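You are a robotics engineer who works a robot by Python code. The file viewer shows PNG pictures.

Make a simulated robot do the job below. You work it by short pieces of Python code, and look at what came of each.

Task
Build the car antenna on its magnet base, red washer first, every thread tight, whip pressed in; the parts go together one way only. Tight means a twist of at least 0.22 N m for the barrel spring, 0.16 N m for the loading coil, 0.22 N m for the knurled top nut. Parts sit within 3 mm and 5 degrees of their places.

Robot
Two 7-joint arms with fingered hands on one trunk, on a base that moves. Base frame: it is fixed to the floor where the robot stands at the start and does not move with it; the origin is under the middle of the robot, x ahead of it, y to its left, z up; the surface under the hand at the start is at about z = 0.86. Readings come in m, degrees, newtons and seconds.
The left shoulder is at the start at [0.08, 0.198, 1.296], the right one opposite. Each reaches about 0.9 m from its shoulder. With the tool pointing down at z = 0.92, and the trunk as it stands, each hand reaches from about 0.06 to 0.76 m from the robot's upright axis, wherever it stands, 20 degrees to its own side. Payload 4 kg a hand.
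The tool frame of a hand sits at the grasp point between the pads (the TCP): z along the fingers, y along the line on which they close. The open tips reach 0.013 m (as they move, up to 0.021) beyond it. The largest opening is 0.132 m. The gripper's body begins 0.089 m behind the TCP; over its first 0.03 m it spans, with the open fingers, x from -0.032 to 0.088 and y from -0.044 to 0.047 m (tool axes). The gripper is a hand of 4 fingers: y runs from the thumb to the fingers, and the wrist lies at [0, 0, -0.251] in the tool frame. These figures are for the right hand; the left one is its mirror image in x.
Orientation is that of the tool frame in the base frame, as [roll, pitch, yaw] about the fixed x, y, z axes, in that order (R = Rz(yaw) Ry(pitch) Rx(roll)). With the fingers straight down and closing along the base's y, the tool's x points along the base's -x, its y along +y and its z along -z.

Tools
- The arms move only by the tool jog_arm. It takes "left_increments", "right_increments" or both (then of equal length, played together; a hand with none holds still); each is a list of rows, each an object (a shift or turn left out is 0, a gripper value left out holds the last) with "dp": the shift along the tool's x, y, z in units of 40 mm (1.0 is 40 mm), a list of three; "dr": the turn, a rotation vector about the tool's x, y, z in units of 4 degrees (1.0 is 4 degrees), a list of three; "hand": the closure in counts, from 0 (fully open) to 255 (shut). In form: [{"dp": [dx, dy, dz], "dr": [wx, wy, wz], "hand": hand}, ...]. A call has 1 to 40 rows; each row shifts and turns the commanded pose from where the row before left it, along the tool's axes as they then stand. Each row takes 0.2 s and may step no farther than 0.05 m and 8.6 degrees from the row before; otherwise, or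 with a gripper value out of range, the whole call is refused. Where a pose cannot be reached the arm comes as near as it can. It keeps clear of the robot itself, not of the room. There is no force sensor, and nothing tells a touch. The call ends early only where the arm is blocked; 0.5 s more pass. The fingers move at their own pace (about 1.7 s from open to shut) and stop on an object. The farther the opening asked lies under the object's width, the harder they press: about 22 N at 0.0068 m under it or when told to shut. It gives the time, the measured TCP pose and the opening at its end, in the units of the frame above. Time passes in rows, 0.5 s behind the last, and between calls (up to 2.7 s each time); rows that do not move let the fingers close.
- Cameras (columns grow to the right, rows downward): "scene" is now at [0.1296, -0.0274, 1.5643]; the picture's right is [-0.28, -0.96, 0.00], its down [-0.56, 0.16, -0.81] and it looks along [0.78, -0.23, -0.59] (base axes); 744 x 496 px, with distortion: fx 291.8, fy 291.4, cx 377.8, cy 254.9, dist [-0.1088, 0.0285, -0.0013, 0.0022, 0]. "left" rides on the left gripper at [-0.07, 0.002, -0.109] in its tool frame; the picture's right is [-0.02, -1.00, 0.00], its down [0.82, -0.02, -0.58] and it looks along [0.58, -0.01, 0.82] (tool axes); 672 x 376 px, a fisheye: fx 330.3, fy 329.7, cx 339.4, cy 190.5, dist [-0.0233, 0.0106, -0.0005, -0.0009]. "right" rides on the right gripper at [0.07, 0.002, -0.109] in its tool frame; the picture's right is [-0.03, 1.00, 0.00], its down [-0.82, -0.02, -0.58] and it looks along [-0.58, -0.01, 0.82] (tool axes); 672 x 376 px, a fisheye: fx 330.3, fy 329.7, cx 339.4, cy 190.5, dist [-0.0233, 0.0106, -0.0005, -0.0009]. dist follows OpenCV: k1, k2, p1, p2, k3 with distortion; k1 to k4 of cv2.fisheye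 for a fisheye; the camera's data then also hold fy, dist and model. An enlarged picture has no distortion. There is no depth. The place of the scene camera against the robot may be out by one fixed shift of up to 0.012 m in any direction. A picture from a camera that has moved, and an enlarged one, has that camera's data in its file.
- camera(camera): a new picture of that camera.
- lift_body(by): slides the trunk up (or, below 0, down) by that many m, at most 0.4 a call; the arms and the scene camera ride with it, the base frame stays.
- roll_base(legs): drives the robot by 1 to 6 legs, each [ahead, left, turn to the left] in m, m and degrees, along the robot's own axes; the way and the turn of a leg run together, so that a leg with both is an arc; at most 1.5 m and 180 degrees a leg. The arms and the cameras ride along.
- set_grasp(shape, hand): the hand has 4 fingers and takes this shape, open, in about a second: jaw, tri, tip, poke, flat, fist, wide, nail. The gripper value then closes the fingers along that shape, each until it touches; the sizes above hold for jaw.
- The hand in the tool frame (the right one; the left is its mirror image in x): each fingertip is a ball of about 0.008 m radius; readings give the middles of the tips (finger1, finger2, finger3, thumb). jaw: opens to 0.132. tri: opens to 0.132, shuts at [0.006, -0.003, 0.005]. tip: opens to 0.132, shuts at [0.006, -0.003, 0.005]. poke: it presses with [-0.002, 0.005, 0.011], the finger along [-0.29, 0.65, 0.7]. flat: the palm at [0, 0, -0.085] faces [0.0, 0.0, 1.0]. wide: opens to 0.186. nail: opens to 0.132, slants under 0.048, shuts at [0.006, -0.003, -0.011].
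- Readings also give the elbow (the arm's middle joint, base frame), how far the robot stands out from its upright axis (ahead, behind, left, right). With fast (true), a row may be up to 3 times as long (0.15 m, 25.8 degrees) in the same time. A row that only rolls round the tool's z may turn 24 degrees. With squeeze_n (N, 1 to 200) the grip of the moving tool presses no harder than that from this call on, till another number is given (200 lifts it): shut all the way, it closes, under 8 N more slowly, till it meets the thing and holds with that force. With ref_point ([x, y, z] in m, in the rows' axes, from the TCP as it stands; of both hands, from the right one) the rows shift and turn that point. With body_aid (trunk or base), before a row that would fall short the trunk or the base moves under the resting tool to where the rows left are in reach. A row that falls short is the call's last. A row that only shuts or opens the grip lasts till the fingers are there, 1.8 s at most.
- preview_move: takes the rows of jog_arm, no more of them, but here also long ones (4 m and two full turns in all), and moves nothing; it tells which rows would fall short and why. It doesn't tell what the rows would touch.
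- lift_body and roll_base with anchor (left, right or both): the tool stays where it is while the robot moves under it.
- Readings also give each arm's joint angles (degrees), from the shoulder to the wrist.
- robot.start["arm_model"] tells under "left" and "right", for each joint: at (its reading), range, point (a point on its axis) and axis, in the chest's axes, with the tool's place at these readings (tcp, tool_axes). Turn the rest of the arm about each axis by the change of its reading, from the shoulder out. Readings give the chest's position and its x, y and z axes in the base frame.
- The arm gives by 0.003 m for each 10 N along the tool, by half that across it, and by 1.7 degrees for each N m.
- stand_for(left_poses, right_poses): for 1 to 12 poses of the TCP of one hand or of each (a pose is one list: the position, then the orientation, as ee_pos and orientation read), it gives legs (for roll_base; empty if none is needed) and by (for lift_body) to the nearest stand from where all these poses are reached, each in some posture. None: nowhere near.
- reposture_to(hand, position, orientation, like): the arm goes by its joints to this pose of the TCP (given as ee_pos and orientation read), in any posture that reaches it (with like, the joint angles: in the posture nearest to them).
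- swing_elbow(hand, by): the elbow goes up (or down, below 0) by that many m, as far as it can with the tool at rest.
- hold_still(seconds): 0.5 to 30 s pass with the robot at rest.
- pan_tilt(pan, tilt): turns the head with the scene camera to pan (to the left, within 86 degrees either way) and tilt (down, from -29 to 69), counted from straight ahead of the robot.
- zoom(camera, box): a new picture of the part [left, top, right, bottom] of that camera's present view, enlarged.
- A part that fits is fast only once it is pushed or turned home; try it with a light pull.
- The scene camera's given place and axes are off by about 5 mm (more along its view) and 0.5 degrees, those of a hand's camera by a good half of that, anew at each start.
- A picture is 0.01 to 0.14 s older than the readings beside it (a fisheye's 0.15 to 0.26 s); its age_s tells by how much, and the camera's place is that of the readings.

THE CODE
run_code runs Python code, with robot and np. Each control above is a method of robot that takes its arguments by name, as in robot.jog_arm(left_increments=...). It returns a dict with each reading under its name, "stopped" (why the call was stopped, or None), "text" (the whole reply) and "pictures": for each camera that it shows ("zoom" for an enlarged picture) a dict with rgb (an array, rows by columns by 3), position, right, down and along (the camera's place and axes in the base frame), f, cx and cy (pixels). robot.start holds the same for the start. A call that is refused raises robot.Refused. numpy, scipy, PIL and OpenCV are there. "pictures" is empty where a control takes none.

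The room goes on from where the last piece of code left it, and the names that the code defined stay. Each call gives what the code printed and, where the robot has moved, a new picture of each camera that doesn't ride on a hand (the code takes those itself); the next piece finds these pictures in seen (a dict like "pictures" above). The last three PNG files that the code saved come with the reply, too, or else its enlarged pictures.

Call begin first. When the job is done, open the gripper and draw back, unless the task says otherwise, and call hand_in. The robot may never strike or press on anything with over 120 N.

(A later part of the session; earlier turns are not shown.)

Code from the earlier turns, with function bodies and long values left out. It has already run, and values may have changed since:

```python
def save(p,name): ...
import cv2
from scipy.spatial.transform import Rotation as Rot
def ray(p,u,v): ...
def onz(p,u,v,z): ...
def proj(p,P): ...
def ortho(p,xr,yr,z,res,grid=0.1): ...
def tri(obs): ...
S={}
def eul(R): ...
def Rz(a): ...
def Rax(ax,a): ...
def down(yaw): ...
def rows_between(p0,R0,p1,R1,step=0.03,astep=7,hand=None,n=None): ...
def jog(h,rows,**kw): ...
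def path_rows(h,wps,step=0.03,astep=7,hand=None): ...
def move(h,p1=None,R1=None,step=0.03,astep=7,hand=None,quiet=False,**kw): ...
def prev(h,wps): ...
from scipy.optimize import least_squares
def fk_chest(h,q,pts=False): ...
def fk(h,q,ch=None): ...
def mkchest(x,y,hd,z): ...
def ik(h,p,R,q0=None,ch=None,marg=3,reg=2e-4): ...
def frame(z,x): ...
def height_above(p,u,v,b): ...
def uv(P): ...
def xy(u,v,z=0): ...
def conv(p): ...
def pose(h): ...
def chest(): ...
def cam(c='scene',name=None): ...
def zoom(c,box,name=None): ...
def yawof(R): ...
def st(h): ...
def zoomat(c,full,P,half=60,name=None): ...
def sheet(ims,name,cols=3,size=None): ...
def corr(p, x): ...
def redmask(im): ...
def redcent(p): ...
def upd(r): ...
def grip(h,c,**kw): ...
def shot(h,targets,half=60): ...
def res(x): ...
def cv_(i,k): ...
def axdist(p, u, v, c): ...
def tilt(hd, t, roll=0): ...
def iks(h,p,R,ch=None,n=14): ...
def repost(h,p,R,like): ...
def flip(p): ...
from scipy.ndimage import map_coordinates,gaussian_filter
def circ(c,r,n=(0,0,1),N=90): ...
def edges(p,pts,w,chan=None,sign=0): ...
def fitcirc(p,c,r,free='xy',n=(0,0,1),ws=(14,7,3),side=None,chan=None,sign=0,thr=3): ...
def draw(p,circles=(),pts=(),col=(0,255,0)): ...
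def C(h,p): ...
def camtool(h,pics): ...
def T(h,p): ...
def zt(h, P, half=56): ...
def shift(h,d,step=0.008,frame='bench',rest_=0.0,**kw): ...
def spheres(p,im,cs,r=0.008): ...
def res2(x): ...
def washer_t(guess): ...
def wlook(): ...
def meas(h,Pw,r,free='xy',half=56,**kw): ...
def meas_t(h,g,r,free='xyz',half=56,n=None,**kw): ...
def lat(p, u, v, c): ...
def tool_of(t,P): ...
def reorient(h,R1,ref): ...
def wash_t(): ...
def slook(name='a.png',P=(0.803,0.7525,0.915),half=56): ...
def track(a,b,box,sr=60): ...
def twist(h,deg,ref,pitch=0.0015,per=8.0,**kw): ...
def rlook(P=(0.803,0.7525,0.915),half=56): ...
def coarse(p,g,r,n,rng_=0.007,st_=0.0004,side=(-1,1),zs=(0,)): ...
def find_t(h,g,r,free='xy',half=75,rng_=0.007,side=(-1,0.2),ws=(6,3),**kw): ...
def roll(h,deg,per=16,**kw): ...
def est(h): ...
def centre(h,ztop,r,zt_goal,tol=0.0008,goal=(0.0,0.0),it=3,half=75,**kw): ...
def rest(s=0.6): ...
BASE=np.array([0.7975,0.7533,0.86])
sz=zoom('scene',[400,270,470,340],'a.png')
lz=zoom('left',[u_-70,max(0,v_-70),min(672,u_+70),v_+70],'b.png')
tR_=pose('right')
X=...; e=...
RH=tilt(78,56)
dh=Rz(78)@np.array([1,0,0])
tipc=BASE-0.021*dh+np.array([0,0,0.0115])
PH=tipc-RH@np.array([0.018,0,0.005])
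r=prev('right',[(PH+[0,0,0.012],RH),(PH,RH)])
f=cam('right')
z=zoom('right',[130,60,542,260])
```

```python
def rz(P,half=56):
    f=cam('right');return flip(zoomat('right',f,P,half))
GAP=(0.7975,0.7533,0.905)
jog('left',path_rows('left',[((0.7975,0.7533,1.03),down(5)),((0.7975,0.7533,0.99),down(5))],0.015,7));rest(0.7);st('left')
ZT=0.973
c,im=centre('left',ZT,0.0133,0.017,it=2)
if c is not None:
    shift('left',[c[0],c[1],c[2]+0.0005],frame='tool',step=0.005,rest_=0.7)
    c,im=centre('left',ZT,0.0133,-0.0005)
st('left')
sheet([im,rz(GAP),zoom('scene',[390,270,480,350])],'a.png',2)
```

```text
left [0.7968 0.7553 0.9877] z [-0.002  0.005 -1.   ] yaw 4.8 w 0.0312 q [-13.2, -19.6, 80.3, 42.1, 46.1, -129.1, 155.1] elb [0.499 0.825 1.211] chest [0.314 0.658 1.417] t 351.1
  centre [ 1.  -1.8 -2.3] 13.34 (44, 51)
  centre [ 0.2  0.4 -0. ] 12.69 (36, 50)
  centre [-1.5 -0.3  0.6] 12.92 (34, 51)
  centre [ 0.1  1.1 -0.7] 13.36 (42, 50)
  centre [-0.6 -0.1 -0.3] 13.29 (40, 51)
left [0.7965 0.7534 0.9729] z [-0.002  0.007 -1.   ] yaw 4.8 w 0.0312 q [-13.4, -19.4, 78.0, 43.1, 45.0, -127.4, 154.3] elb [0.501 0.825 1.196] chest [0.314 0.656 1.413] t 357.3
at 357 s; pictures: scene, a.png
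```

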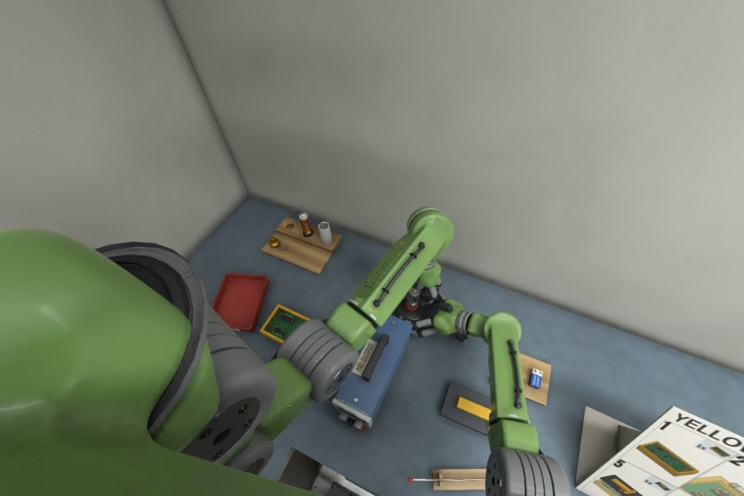

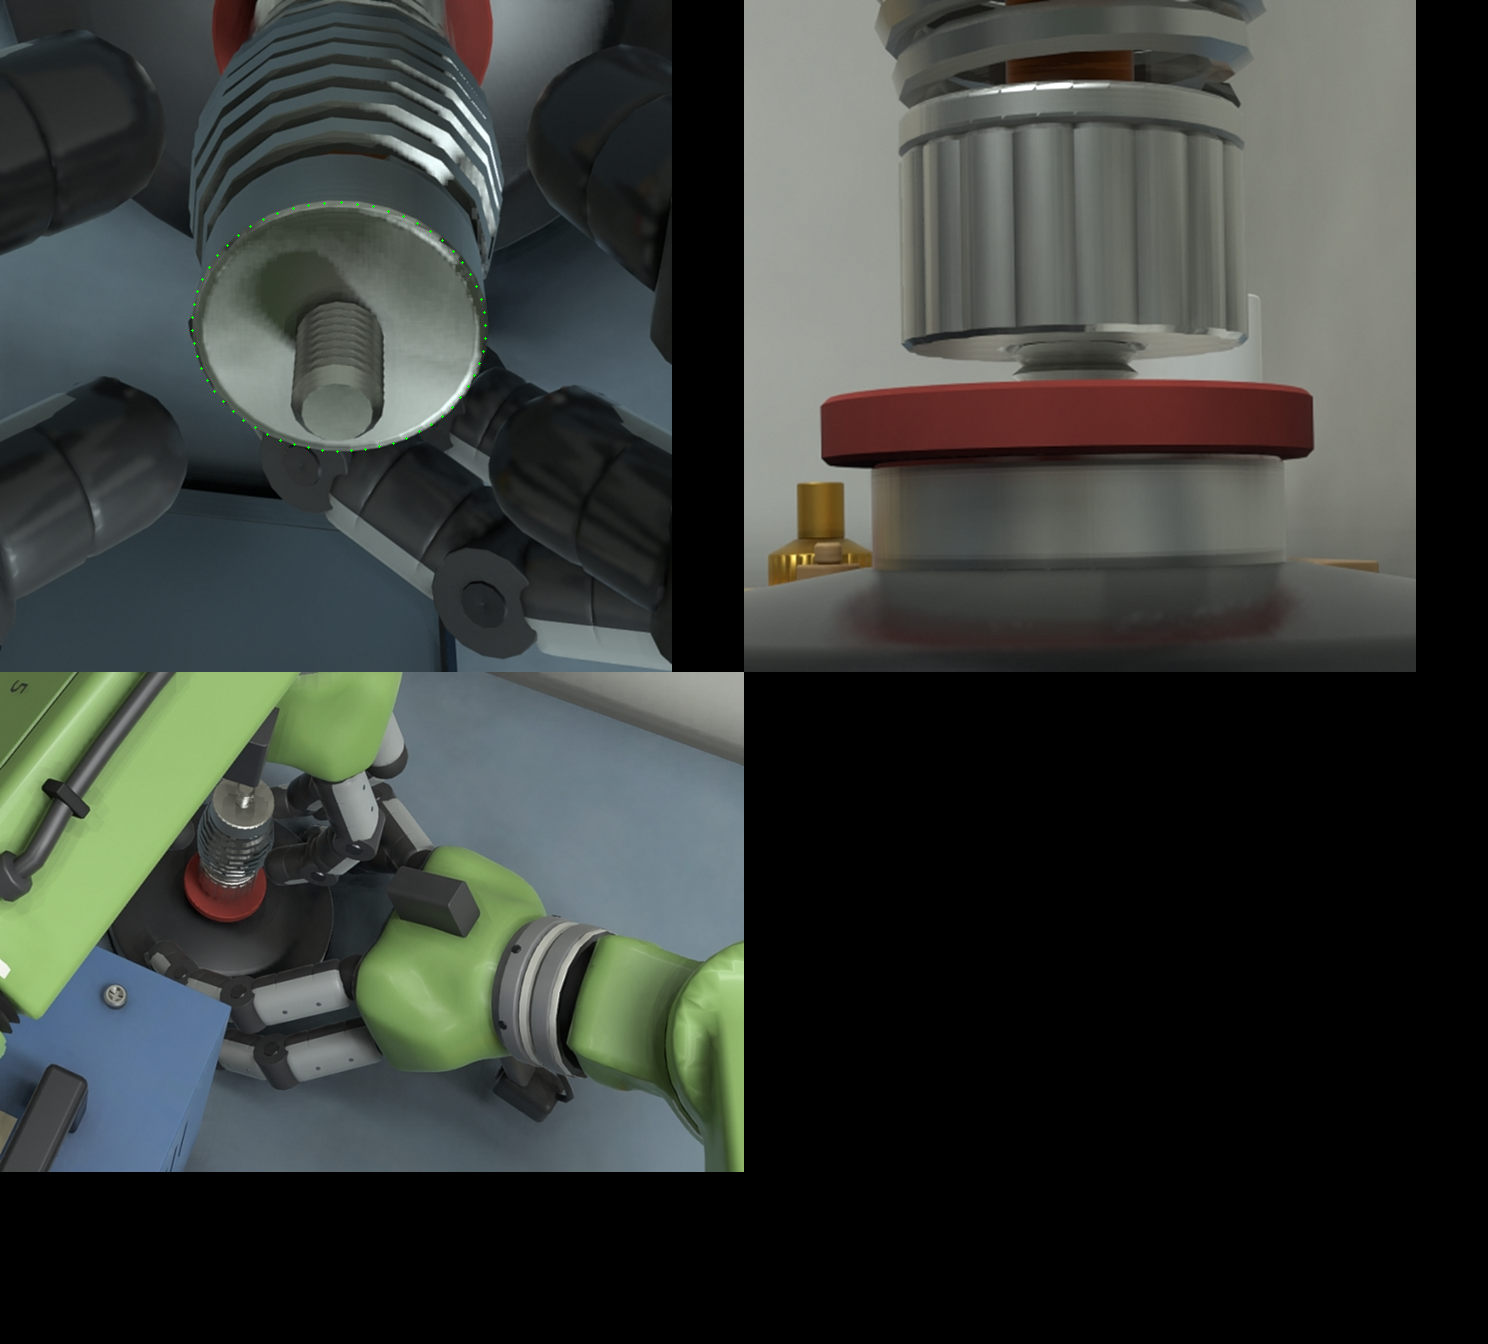

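```python
def stroke(h,deg,part=70,pitch=0.0015,look=None,ref=(0,0,0)):
    p0_=est(h);ims=[];done=0
    while done<deg-1e-6:
        a=min(part,deg-done)
        twist(h,a,ref,pitch);done+=a;rest(0.5)
        e=est(h)-(p0_-[0,0,pitch*done/360]);R_=pose(h)[1]
        print('  %d'%done,'err',(e*1e3).round(1),'tilt',np.degrees(R_[:2,2]).round(2),'yaw %.1f'%yawof(R_),'q7',S[h+'_joint angles'][6],'elbow z',round(S[h+'_elbow'][2],3),'w',S[h+'_width'])
        if look: ims.append(look())
        if S.get('stopped'): break
        if np.hypot(e[0],e[1])>0.0016 and done<deg-1e-6: shift(h,[-0.7*e[0],-0.7*e[1],0])
        if S[h+'_elbow'][2]<1.14: print('elbow low');break
    return ims
grip('left',255,squeeze_n=10);rest(0.5)
ims=stroke('left',280,look=lambda:rz(GAP))
sheet(ims,'a.png',4,size=336)
```

```text
70 err [1.  0.4 0.5] tilt [0.32 0.49] yaw -64.6 q7 88.7 elbow z 1.178 w 0.0001
  140 err [1.4 0.5 0.9] tilt [0.28 0.14] yaw -134.9 q7 23.2 elbow z 1.159 w 0.0001
  210 err [ 0.9 -0.3  1.2] tilt [0.17 0.14] yaw 155.1 q7 -40.5 elbow z 1.143 w 0.0001
  280 err [0.2 0.6 1.3] tilt [ 0.1  -0.01] yaw 85.1 q7 -108.6 elbow z 1.133 w 0.0001
elbow low
at 371 s; pictures: scene, a.png
```

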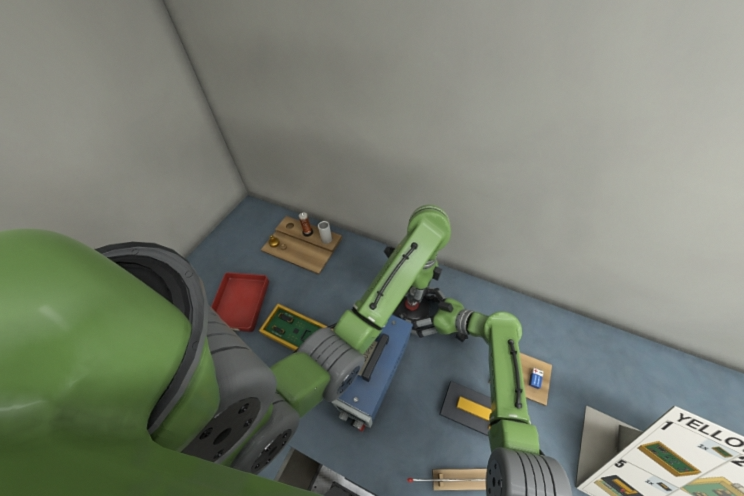

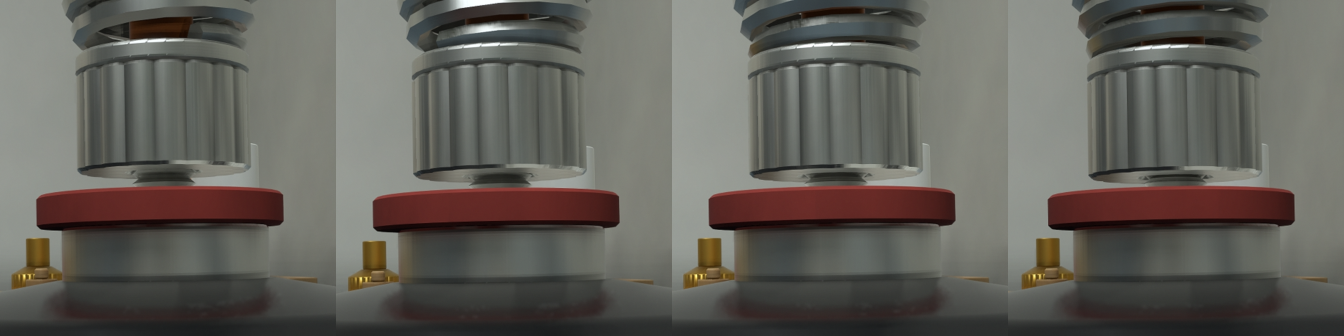

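```python
def gapmm(p):
    im=gaussian_filter(p['rgb'].astype(float),(0.8,2,0));m=redmask(p['rgb'])
    cols=np.where(m.sum(0)>20)[0];cx=int((cols.min()+cols.max())/2);sc=(cols.max()-cols.min())/37.6
    col=m[:,cx-10:cx+10].mean(1)>0.5;ys=np.where(col)[0];ys=ys[ys>330];top=ys.min()
    g=im[:,cx-40:cx+40].mean((1,2));
    return cx,sc,top,g
def regrip(h,ztop,r,zgoal,open_=195,q7=155,sq=10,**kw):
    grip(h,open_);rest(0.5)
    roll(h,-(q7-S[h+'_joint angles'][6]),16);rest(0.5)
    if S[h+'_elbow'][2]<1.2: upd(robot.swing_elbow(hand=h,by=float(1.215-S[h+'_elbow'][2])));rest(0.5)
    R_=pose(h)[1]
    if np.degrees(np.hypot(*R_[:2,2]))>0.7: reorient(h,down(yawof(R_)),(0,0,0));rest(0.5)
    c,im=centre(h,ztop,r,zgoal,tol=0.001,**kw)
    if c is None or np.hypot(c[0],c[1])>0.002: return None,im
    grip(h,255,squeeze_n=sq);rest(0.5);st(h)
    return c,im
allims=[]
for k in range(2):
    ZT-=0.0009
    c,im=regrip('left',ZT,0.0133,-0.0005)
    if c is None: allims.append(im);break
    allims.append(rz(GAP))
    ims=stroke('left',270,part=90,pitch=0.0013);allims.append(rz(GAP))
sheet(allims,'a.png',2)
```

```text
centre [0.6 0.1 0. ] 13.36 (47, 50)
left [0.7974 0.7532 0.9717] z [ 0.004  0.01  -1.   ] yaw -11.7 w 0.0002 q [-13.5, -22.0, 87.3, 33.5, 41.6, -122.1, 134.5] elb [0.497 0.829 1.212] chest [0.315 0.658 1.407] t 378.9
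  90 err [-0.7  0.6 -0.1] tilt [0.04 0.2 ] yaw -101.6 q7 50.2 elbow z 1.185 w 0.0002
  180 err [-0.2 -0.1  0.3] tilt [0.24 0.16] yaw 168.4 q7 -34.3 elbow z 1.161 w 0.0002
  270 err [-1.2 -0.2  1.2] tilt [0.04 0.2 ] yaw 78.4 q7 -116.8 elbow z 1.138 w 0.0002
elbow low
  centre [ 0.7 -1.   0.9] 13.24 (47, 51)
  centre [ 0.5  0.9 -0.3] 13.31 (47, 50)
left [0.7964 0.7531 0.9699] z [-0.001  0.005 -1.   ] yaw -9.7 w 0.0 q [-13.5, -22.9, 96.1, 21.5, 38.5, -116.3, 133.3] elb [0.497 0.828 1.233] chest [0.315 0.656 1.402] t 400.6
  90 err [-0.8  1.5  2.3] tilt [0.17 0.38] yaw -99.6 q7 47.2 elbow z 1.21 w 0.0
  180 err [0.7 1.4 2.1] tilt [0.28 0.46] yaw 170.1 q7 -38.4 elbow z 1.185 w 0.0
  270 err [0.9 0.6 2.2] tilt [0.03 0.2 ] yaw 80.3 q7 -122.2 elbow z 1.16 w 0.0
at 411 s; pictures: scene, a.png
```

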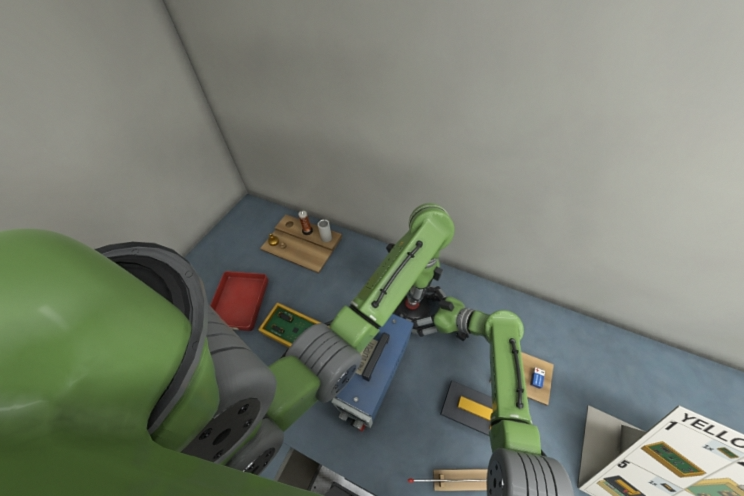

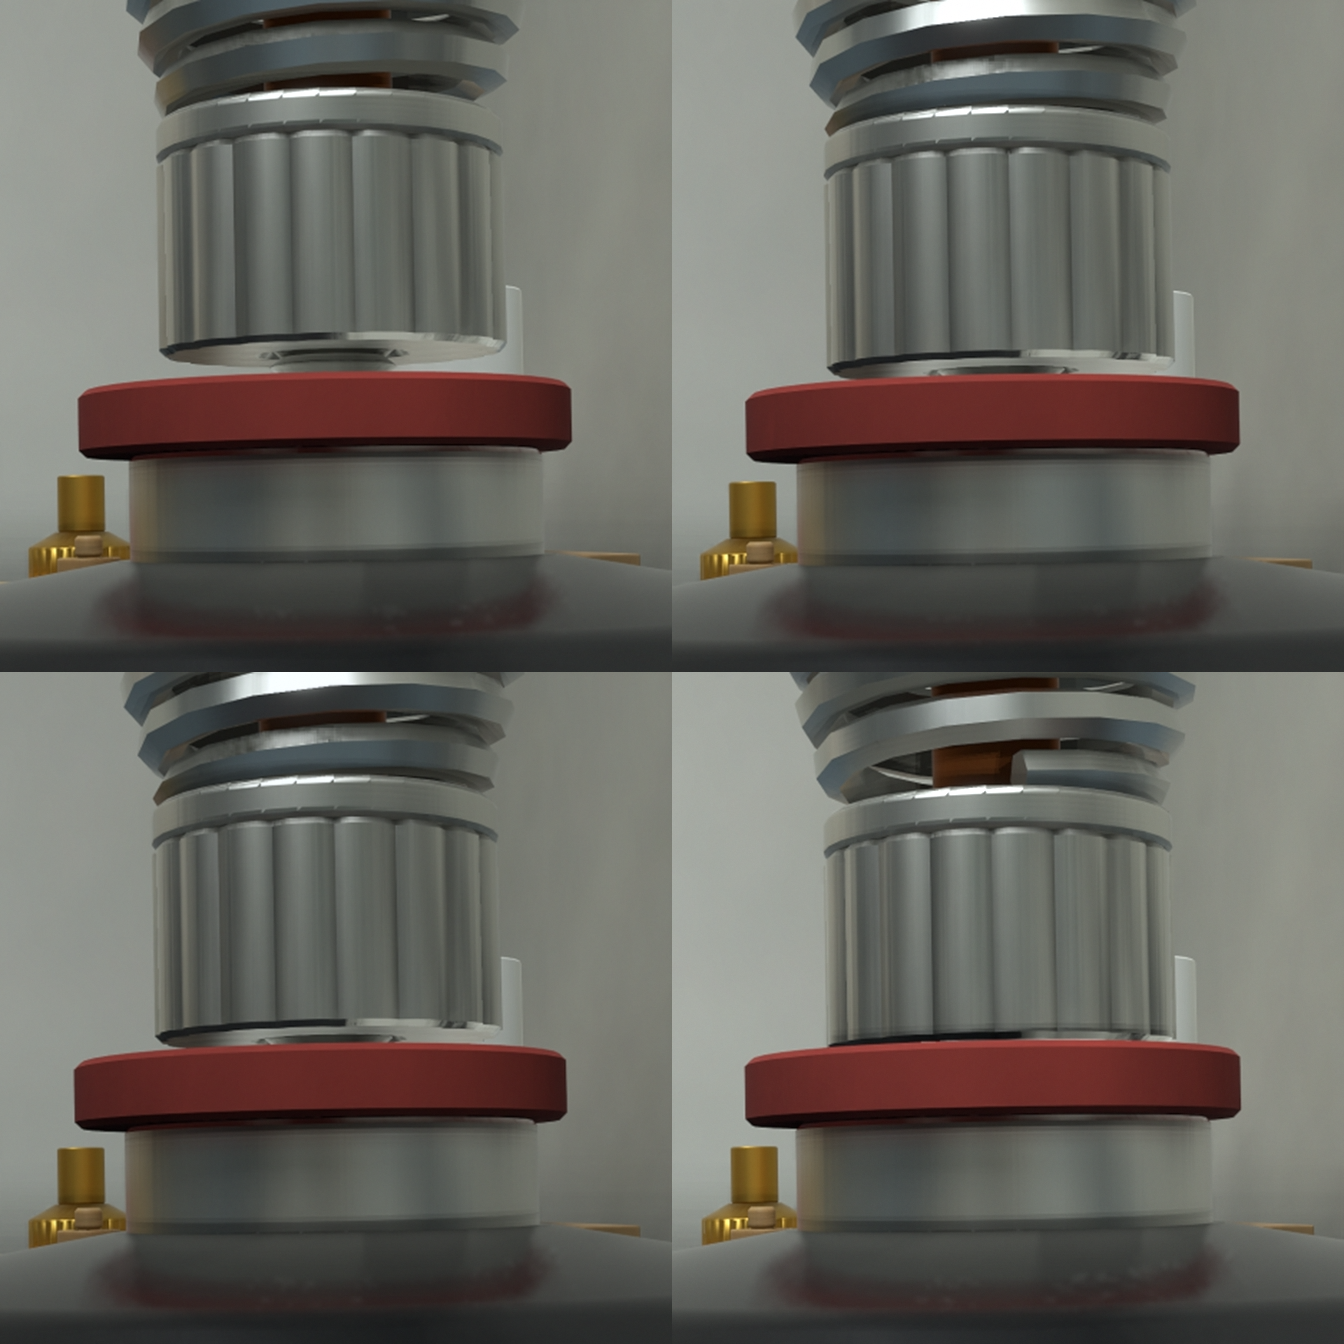

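```python
ZT-=0.0009
c,im=regrip('left',ZT,0.0133,-0.0005)
if c is not None:
    ims=stroke('left',270,part=45,pitch=0.00125,look=lambda:rz((0.7975,0.7533,0.912)))
    sheet(ims,'a.png',3,size=448)
```

```text
centre [0.3 1.5 0.9] 13.14 (44, 51)
  centre [ 1.1 -0.4  0.8] 13.29 (46, 51)
  centre [-0.9  0.2  0.1] 13.26 (46, 50)
left [0.7958 0.753  0.9692] z [ 0.     0.005 -1.   ] yaw -2.9 w 0.0011 q [-13.3, -23.5, 96.4, 21.7, 38.4, -115.9, 139.8] elb [0.494 0.828 1.233] chest [0.316 0.657 1.402] t 422.7
  45 err [-0.1 -0.1 -0.1] tilt [0.38 0.48] yaw -47.8 q7 96.7 elbow z 1.221 w 0.0008
  90 err [ 0.4  0.4 -0.4] tilt [0.23 0.59] yaw -92.8 q7 53.6 elbow z 1.21 w 0.0007
  135 err [-0.5 -0.5  0.2] tilt [0.3  0.41] yaw -137.4 q7 11.2 elbow z 1.198 w 0.0003
  180 err [ 0.2 -0.2  1.4] tilt [ 0.2  -0.01] yaw 177.5 q7 -31.6 elbow z 1.184 w 0.0001
  225 err [ 0.2 -1.5  1.5] tilt [0.5  0.19] yaw 132.5 q7 -73.8 elbow z 1.175 w 0.0001
  270 err [ 0.1 -1.3  1.3] tilt [ 0.1 -0. ] yaw 87.3 q7 -115.9 elbow z 1.157 w 0.0001
at 436 s; pictures: scene, a.png
```

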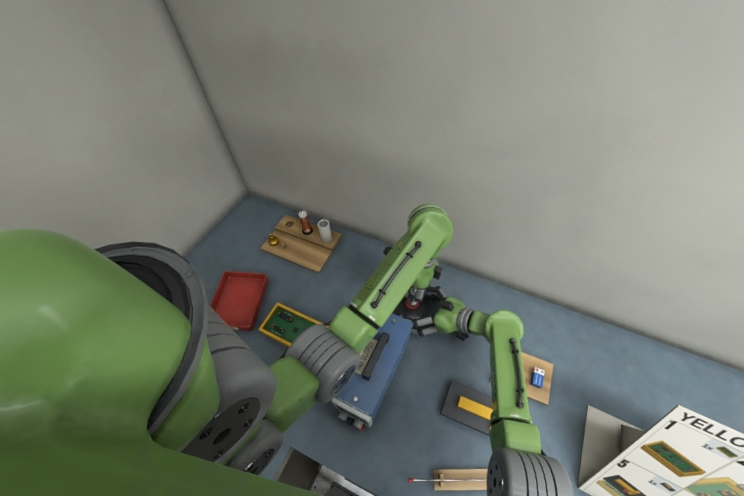

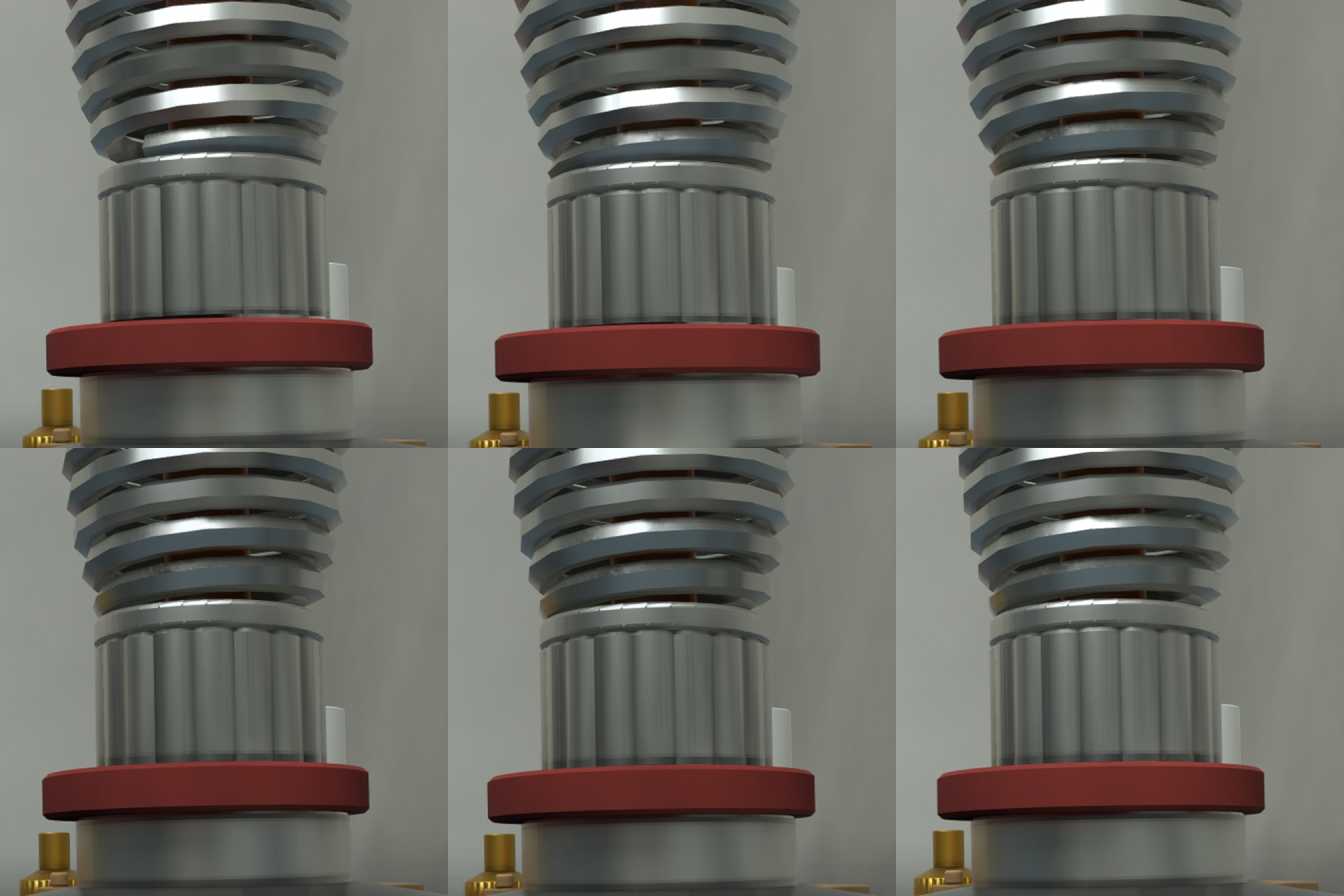

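```python
def align(p):
    m=redmask(p['rgb']);n,lab,stt,_=cv2.connectedComponentsWithStats(m);k=1+stt[1:,4].argmax();m=(lab==k)
    ys,xs=np.where(m);return xs.mean(),ys.mean()
def strips(ims,x0,x1,y0,y1):
    out=[]
    for p in ims:
        cx,cy=align(p);M=np.float32([[1,0,-(cx+x0)],[0,1,-(cy+y0)]]);out.append(cv2.warpAffine(np.ascontiguousarray(p['rgb']),M,(x1-x0,y1-y0)))
    return out
st_=strips(ims,-210,230,-480,60)
for a,b in zip(st_[:-1],st_[1:]):
    d1,_=track({'rgb':a},{'rgb':b},(150,30,290,150),20);d2,_=track({'rgb':a},{'rgb':b},(120,178,320,240),8)
    print('helix',d1.round(1),'collar',d2.round(1))
sheet([np.concatenate([s_[:,190:260] for s_ in st_],1),np.concatenate([s_[230:320] for s_ in st_],0)],'a.png',2)
```

```text
helix [ 0.3 -5.9] collar [0.7 3.3]
helix [-5.9 -6.9] collar [-0.3  1.8]
helix [-3.8 -4.9] collar [8.  0.6]
helix [-8.1 -1.3] collar [-8.  -0.8]
helix [ 1.8 -0. ] collar [-2.6  0.4]
at 436 s; pictures: a.png
```

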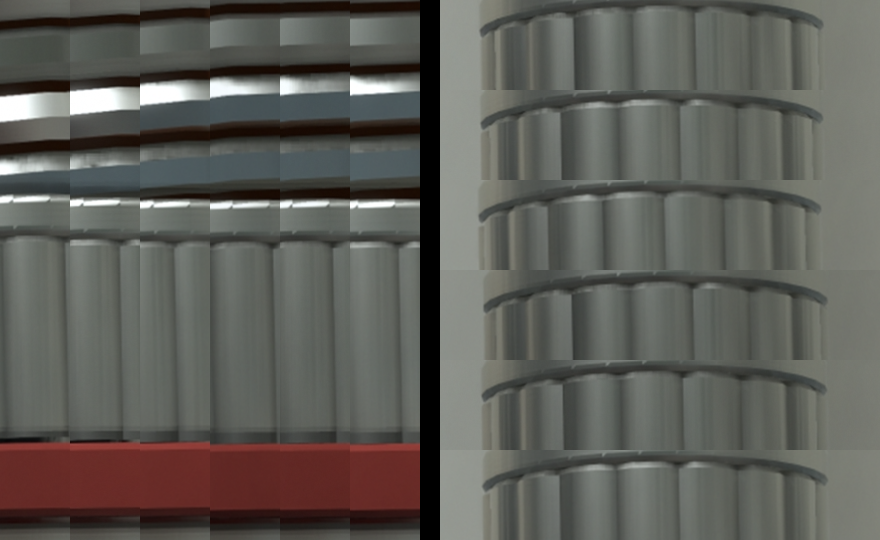

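```python
def imrot(a,b,h,mask=None):
    # rotation of the hand about its z between two full pictures, from far background
    A=cv2.cvtColor(np.ascontiguousarray(a['rgb']),cv2.COLOR_RGB2GRAY);Bm=cv2.cvtColor(np.ascontiguousarray(b['rgb']),cv2.COLOR_RGB2GRAY)
    m=np.zeros(A.shape,'uint8');m[8:-8,14:-14]=255;m[95:,75:600]=0;m[:,250:430]=0
    pts=cv2.goodFeaturesToTrack(A,200,0.02,6,mask=m)
    nx,ok,_=cv2.calcOpticalFlowPyrLK(A,Bm,pts,None,winSize=(15,15),maxLevel=2)
    ok=ok.ravel()>0;pts=pts[ok,0];nx=nx[ok,0]
    pa_=C(h,a);tp,tR=a['tool'];P=[];keep=[]
    for i,(u,v) in enumerate(pts):
        o,d=ray(pa_,u,v);t=(0.87-o[2])/d[2] if d[2]<-0.05 else 0.6
        P.append(tR.T@(o+d*min(t,0.8)-tp))
    P=np.array(P);pt=T(h,a);u0=proj(pt,P)
    def f(x): return (proj(pt,(P-x[3:])@Rot.from_rotvec(x[:3]).as_matrix())-u0-(nx-pts)).ravel()
    so=least_squares(lambda x:np.r_[f(x),x[3:]/0.002*0.2],np.zeros(6),loss='cauchy',f_scale=0.2,x_scale=1e-3)
    return np.degrees(so.x[:3]).round(3),(so.x[3:]*1e3).round(2),len(P),np.median(np.abs(so.fun)).round(3)
def camt(h):
    f=cam(h);f['tool']=pose(h);return f
def release_test(h,open_=195):
    rest(0.6);a=camt(h);y0=S[h+'_orientation'][2];q0=S[h+'_joint angles'];R0=pose(h)[1]
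    grip(h,open_);rest(1.0);b=camt(h)
    print('reading turn',np.degrees(Rot.from_matrix(R0.T@pose(h)[1]).as_rotvec()).round(2),'dq',(np.array(S[h+'_joint angles'])-q0).round(1),'image',imrot(a,b,h))
    return a,b
a,b=release_test('left');sheet([a,b],'a.png',2)
```

```text
reading turn [0.  0.  0.1] dq [ 0.  -0.1  0.1  0.   0.  -0.1 -0.1] image (array([-0.438, -0.487,  0.229]), array([-0.3 , -1.93,  0.39]), 18, np.float64(0.177))
at 439 s; pictures: scene, a.png
```

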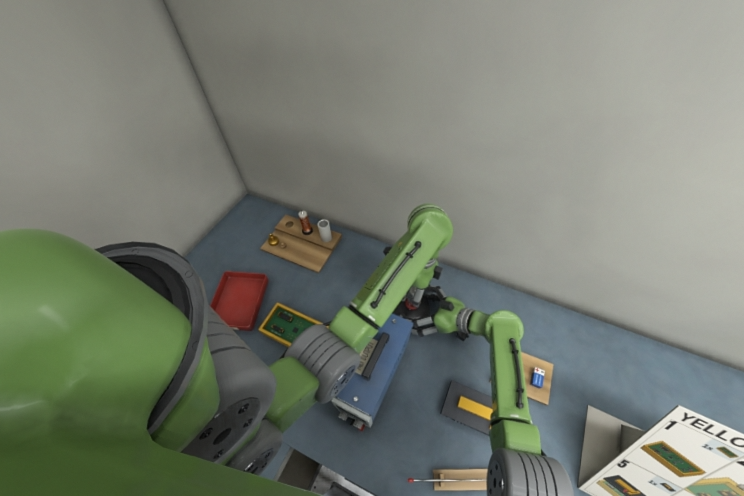

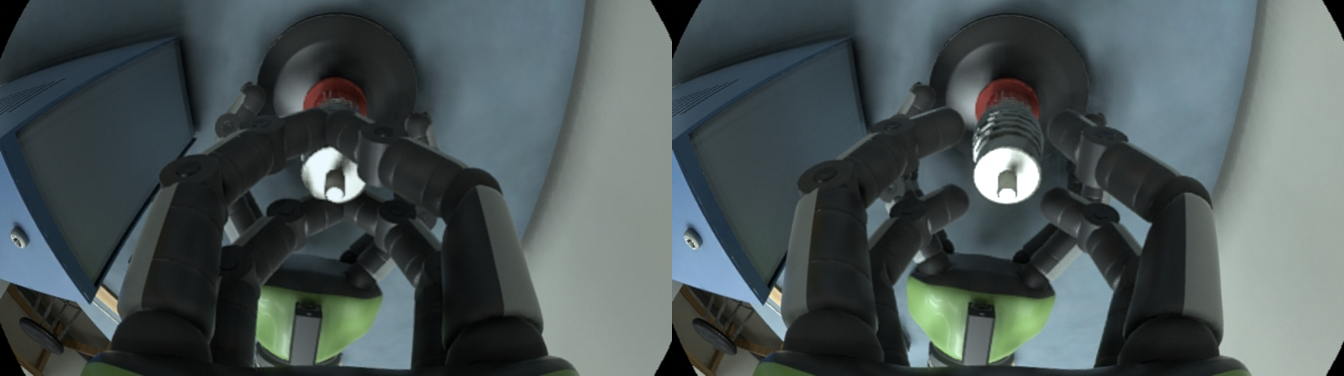

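```python
ZT=0.9698
c,im=regrip('left',ZT,0.0133,-0.0005,q7=120,sq=200)
def tipy(h): 
    t=np.array(S[h+'_fingertips'])*1e3;return t[:,1].round(1)
SP=(0.7975,0.7533,0.912)
if c is not None:
    L=[zt('left',(0,0,0.004),70)];Rr=[rz(SP)];print(tipy('left'),S['left_joint angles'],yawof(pose('left')[1]).round(2),tipy('right'))
    for k in range(3):
        y0=yawof(pose('left')[1])
        roll('left',15,5);print(' now',tipy('left'),S['left_joint angles'][6],(yawof(pose('left')[1])-y0).round(2),tipy('right'))
        rest(0.5);print(' 0.5',tipy('left'),S['left_joint angles'][6],(yawof(pose('left')[1])-y0).round(2),tipy('right'))
        L.append(zt('left',(0,0,0.004),70));Rr.append(rz(SP))
    sheet(L,'a.png',2,size=500)
    sheet([np.concatenate([s_[140:320] for s_ in strips(Rr,-210,230,-480,60)],0)],'b.png')
    a,b=release_test('left')
```

```text
centre [-1.2  0.8 -0.2] 13.28 (26, 50)
  centre [0.3 0.1 0.6] 13.31 (28, 50)
left [0.7968 0.7533 0.9697] z [-0.001  0.007 -1.   ] yaw -37.0 w 0.0001 q [-13.5, -23.1, 96.1, 21.6, 38.3, -116.0, 105.8] elb [0.496 0.827 1.233] chest [0.315 0.657 1.402] t 448.5
[ 6.5  4.6 -4.4 -3.5] [-13.5, -23.1, 96.1, 21.6, 38.3, -116.0, 105.8] -37.04 [ 55.8  50.6 -51.1 -55.4]
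 now [ 6.3  4.6 -6.4 -3.2] 91.9 -14.5 [ 55.8  50.6 -51.1 -57.4]
 0.5 [ 6.3  4.6 -6.4 -3.2] 91.9 -14.5 [ 55.8  50.3 -48.9 -57.1]
 now [ 7.3  2.4 -6.4 -3.2] 77.4 -15.2 [ 55.8  51.7 -51.1 -56.7]
 0.5 [ 7.3  3.9 -6.4 -3.2] 77.4 -15.2 [ 55.8  48.  -46.2 -56.2]
 now [ 7.3  2.3 -6.4 -2.2] 63.1 -14.8 [ 57.5  49.8 -50.9 -55.9]
 0.5 [ 7.3  2.3 -6.4 -2.2] 63.2 -14.8 [ 56.6  48.6 -47.6 -56.4]
reading turn [-0.1  0.1  0.2] dq [ 0.   0.1 -0.1  0.  -0.1  0.  -0.3] image (array([-0.1  ,  0.069,  0.126]), array([ 0.48, -0.36,  0.72]), 47, np.float64(0.193))
at 457 s; pictures: scene, a.png, b.png
```

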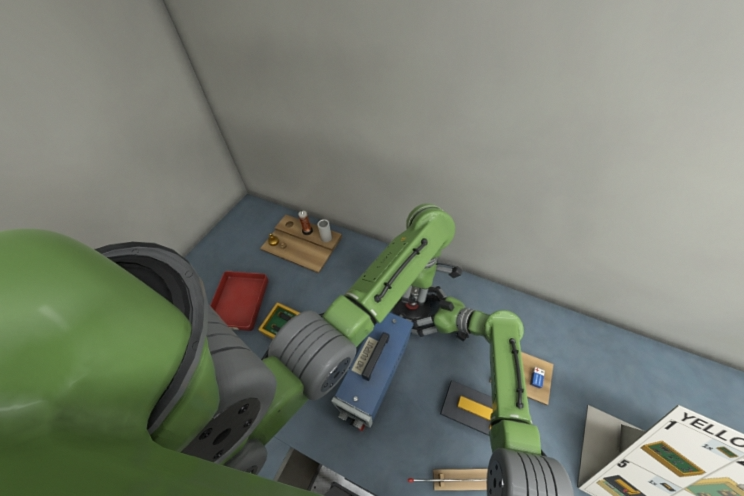

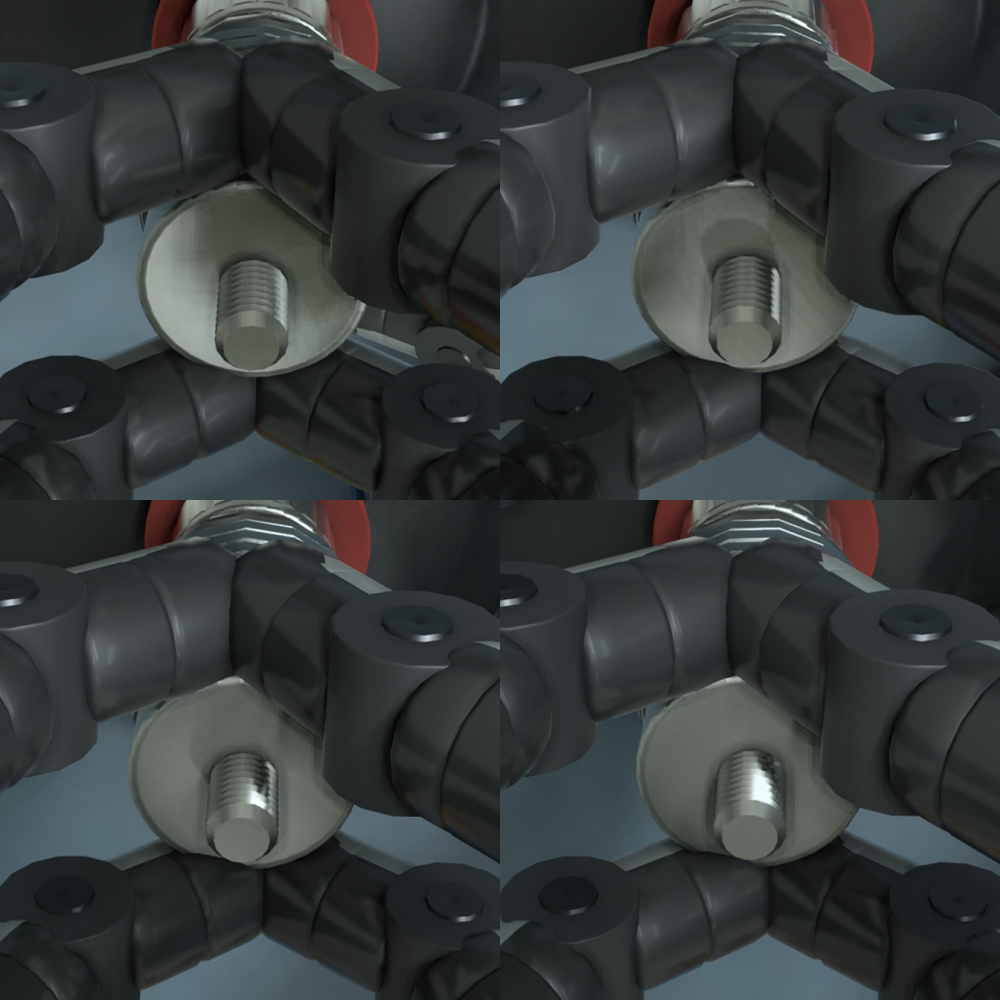

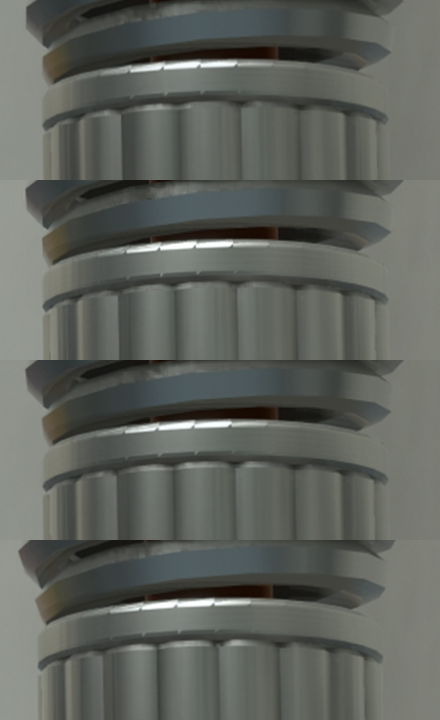

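```python
reorient('left',down(-68),(0,0,0));rest(0.6)
c,im=centre('left',ZT,0.0133,-0.0005)
shift('left',[0,0,0.027],frame='tool',step=0.005,rest_=0.7)
c,im=centre('left',ZT,0.0133,-0.0275,half=85)
st('left')
f=cam('right')
sheet([im,f['rgb'][::-1,::-1],zoom('scene',[390,270,480,350])['rgb'][:,:672]],'a.png',2)
```

```text
centre [ 0.5 -1.1  1.7] 13.42 (44, 51)
  centre [-0.3  0.5 -0.3] 13.2 (31, 50)
  centre [0.1 1.5 0.4] 13.24 (34, 43)
  centre [ 0.   0.5 -0. ] 13.17 (36, 43)
left [0.7948 0.7546 0.9417] z [ 0.001  0.006 -1.   ] yaw -68.3 w 0.0329 q [-13.3, -22.3, 89.4, 25.8, 37.0, -113.5, 73.1] elb [0.495 0.827 1.214] chest [0.315 0.657 1.403] t 463.8
at 464 s; pictures: scene, a.png
```

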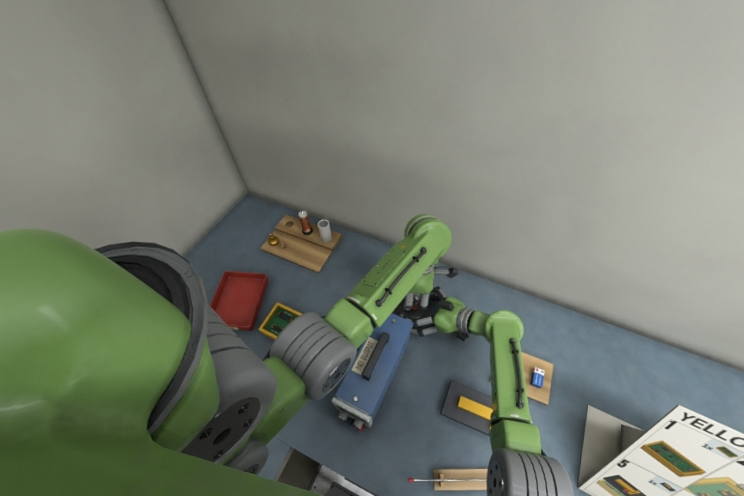

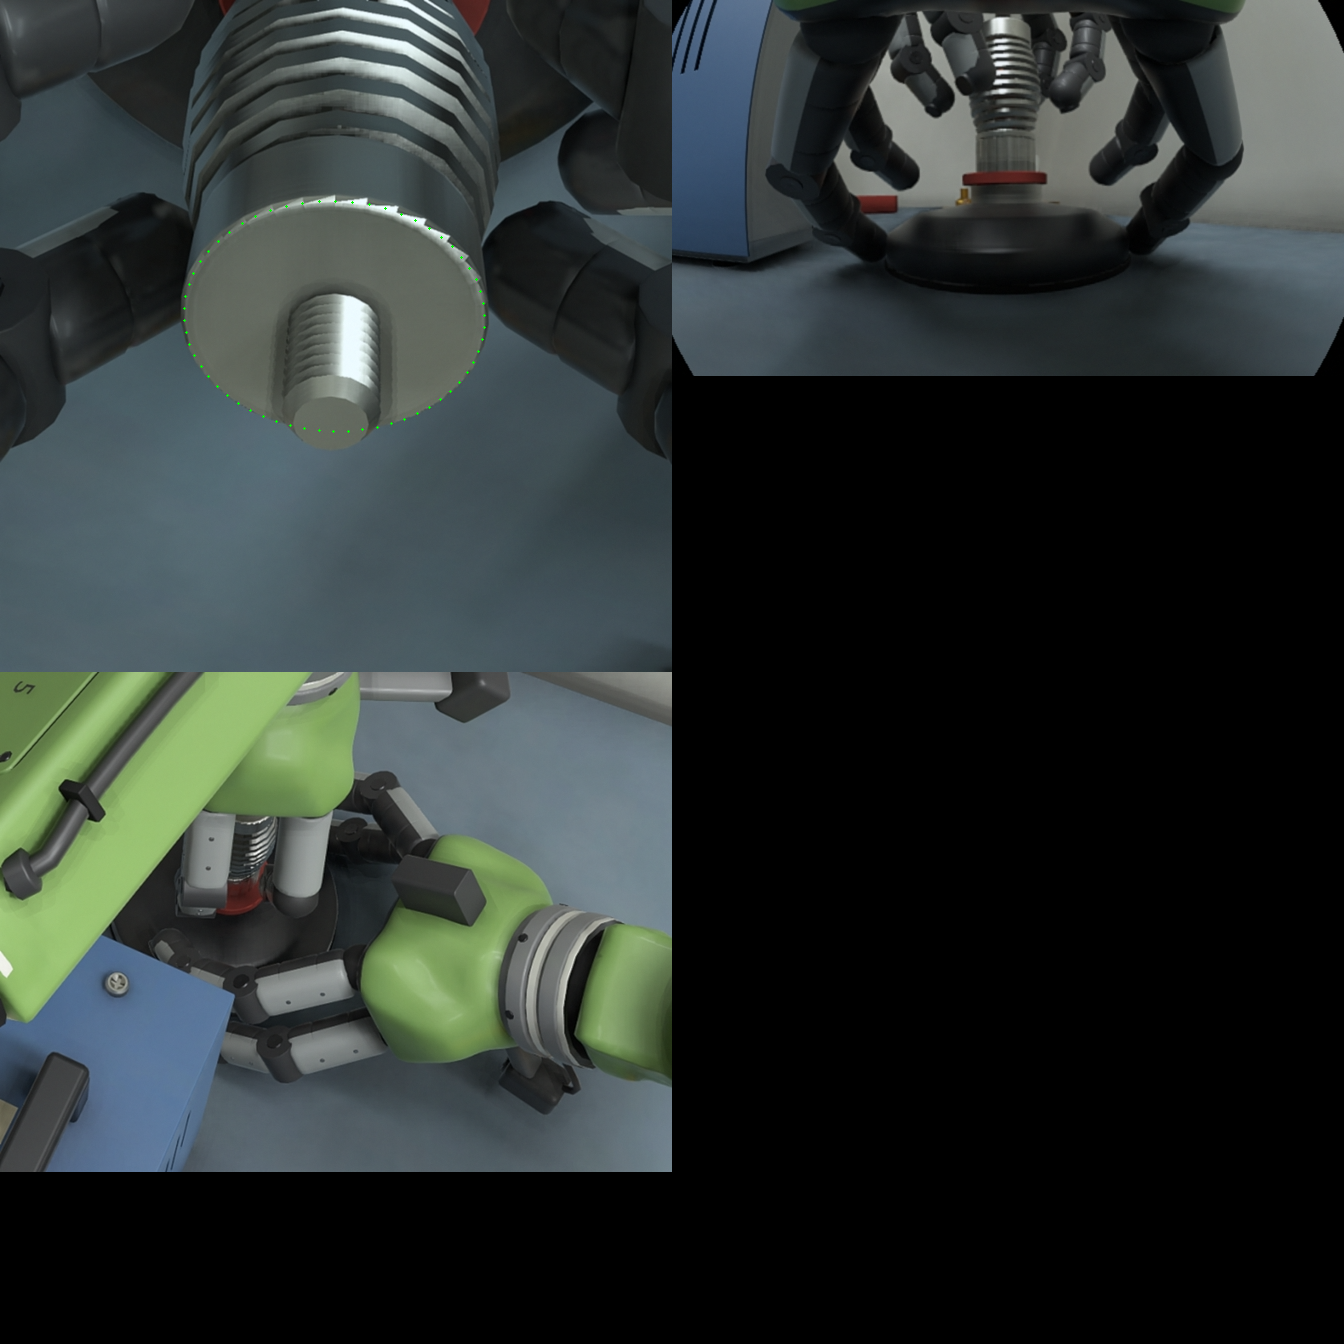

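```python
grip('left',255,squeeze_n=200);rest(0.8)
RIM=(0.7975-0.011,0.7533-0.052,0.865)
def rec():
    f=cam('right');return flip(zoomat('right',f,SP,56)),flip(zoomat('right',f,RIM,56))
Rr=[rec()];print(tipy('left'),S['left_width'],S['left_joint angles'],yawof(pose('left')[1]).round(2),tipy('right'),S['right_orientation'])
for k in range(4):
    y0=yawof(pose('left')[1])
    roll('left',10,5);rest(0.5);print(tipy('left'),S['left_joint angles'][6],(yawof(pose('left')[1])-y0).round(2),tipy('right'),S['right_orientation'])
    Rr.append(rec())
a,b=release_test('left');print(tipy('right'),S['right_orientation']);Rr.append(rec())
sheet([np.concatenate([s_[150:300] for s_ in strips([r_[0] for r_ in Rr],-210,230,-480,60)],0),np.concatenate([r_[1]['rgb'][280:430] for r_ in Rr],0)],'b.png',2)
```

```text
[ 15.6   5.8  -6.3 -14.5] 0.0148 [-13.2, -22.2, 89.2, 25.7, 37.0, -113.4, 72.9] -68.44 [ 56.4  47.1 -47.  -56.5] [-179.6, 56.0, -139.2]
[ 14.3   4.7  -6.3 -11.8] 63.6 -9.5 [ 55.8  48.5 -48.2 -57.6] [-179.7, 55.9, -139.5]
[ 14.3   4.7  -6.3 -11.8] 54.2 -9.7 [ 55.8  52.5 -51.4 -57. ] [-179.5, 56.0, -139.4]
[ 14.3   4.7  -6.3 -10.5] 44.6 -9.8 [ 55.7  51.1 -51.8 -57.4] [-179.6, 56.0, -139.5]
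[ 14.3   4.5  -6.3 -10.7] 34.8 -10.1 [ 56.1  51.  -50.4 -57.1] [-179.4, 56.0, -139.3]
reading turn [0.2 0.1 0.9] dq [-0.1  0.   0.  -0.1  0.2 -0.3 -0.5] image (array([0.416, 0.354, 0.649]), array([-1.21, -1.07, -0.85]), 55, np.float64(0.371))
[ 55.1  49.7 -49.3 -56.7] [-179.5, 55.9, -139.2]
at 474 s; pictures: scene, b.png
```

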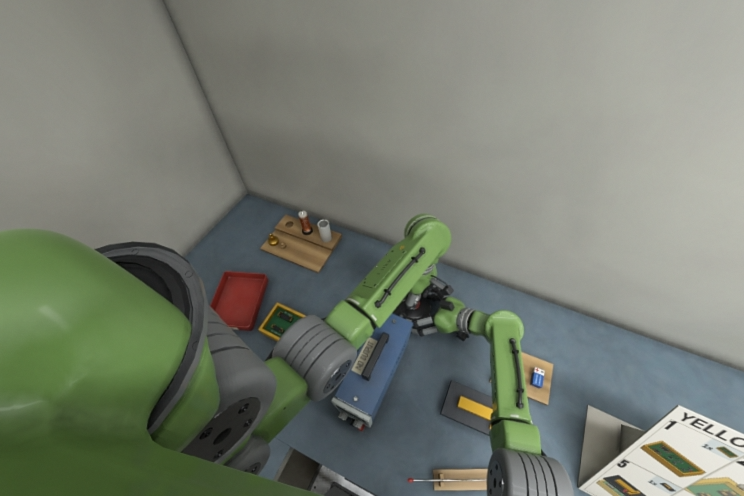

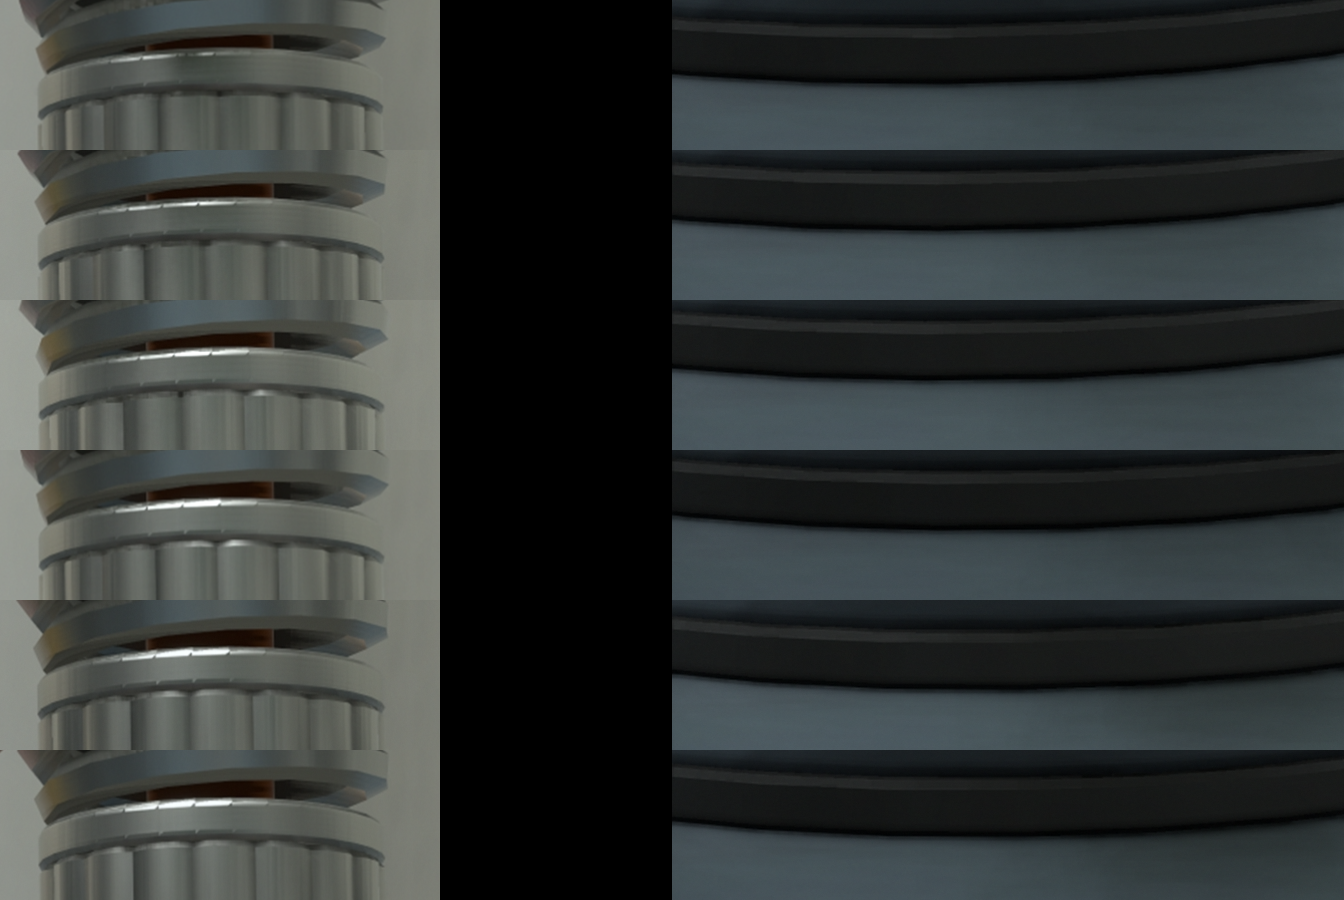

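```python
shift('left',[0,0,0.075],step=0.012);st('left')
grip('right',0);rest(0.6)
shift('right',[0,0,0.012],step=0.006)
dh=Rz(76)@np.array([1,0,0]);BASE=np.array([0.796,0.754,0.86])
wps=[(BASE-0.06*dh+[0,0,0.06],tilt(76,54)),(BASE-0.09*dh+[0,0,0.125],tilt(76,50))]
prev('right',wps);jog('right',path_rows('right',wps,0.015,5));rest(0.7);st('right')
f=cam('right');i1=flip(zoomat('right',f,(0.796,0.754,0.93),110))
tp=est('left');tR=pose('left')[1]
c,rr,q,im,p=find_t('left',tR.T@(np.array([0.796,0.754,ZT])-tp),0.0133,'xyr',half=75);print(c,rr,q,(tp+tR@c).round(4))
sheet([im,i1],'a.png',2)
```

```text
left [0.7982 0.7526 1.0172] z [ 0.001  0.003 -1.   ] yaw -108.4 w 0.0313 q [-13.3, -21.4, 91.4, 35.6, 49.2, -133.3, 45.0] elb [0.5   0.826 1.222] chest [0.315 0.657 1.401] t 476.4
every row is in reach
right fingertips at the last pose, as now bent (base frame): [[0.97, 0.108, 0.969], [0.988, 0.122, 0.997], [1.08, 0.006, 0.997], [1.061, -0.008, 0.968]]
right [0.7759 0.6693 0.9883] z [ 0.186  0.744 -0.641] yaw 76.2 w 0.1315 q [-5.1, -36.9, 75.8, 53.6, 76.0, -92.9, -138.7] elb [0.422 0.459 1.172] chest [0.314 0.657 1.414] t 482.4
[-0.00067493  0.00138153  0.04666851] 0.013444140693638692 (50, 50) [0.7982 0.7521 0.9698]
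at 482 s; pictures: scene, a.png
```

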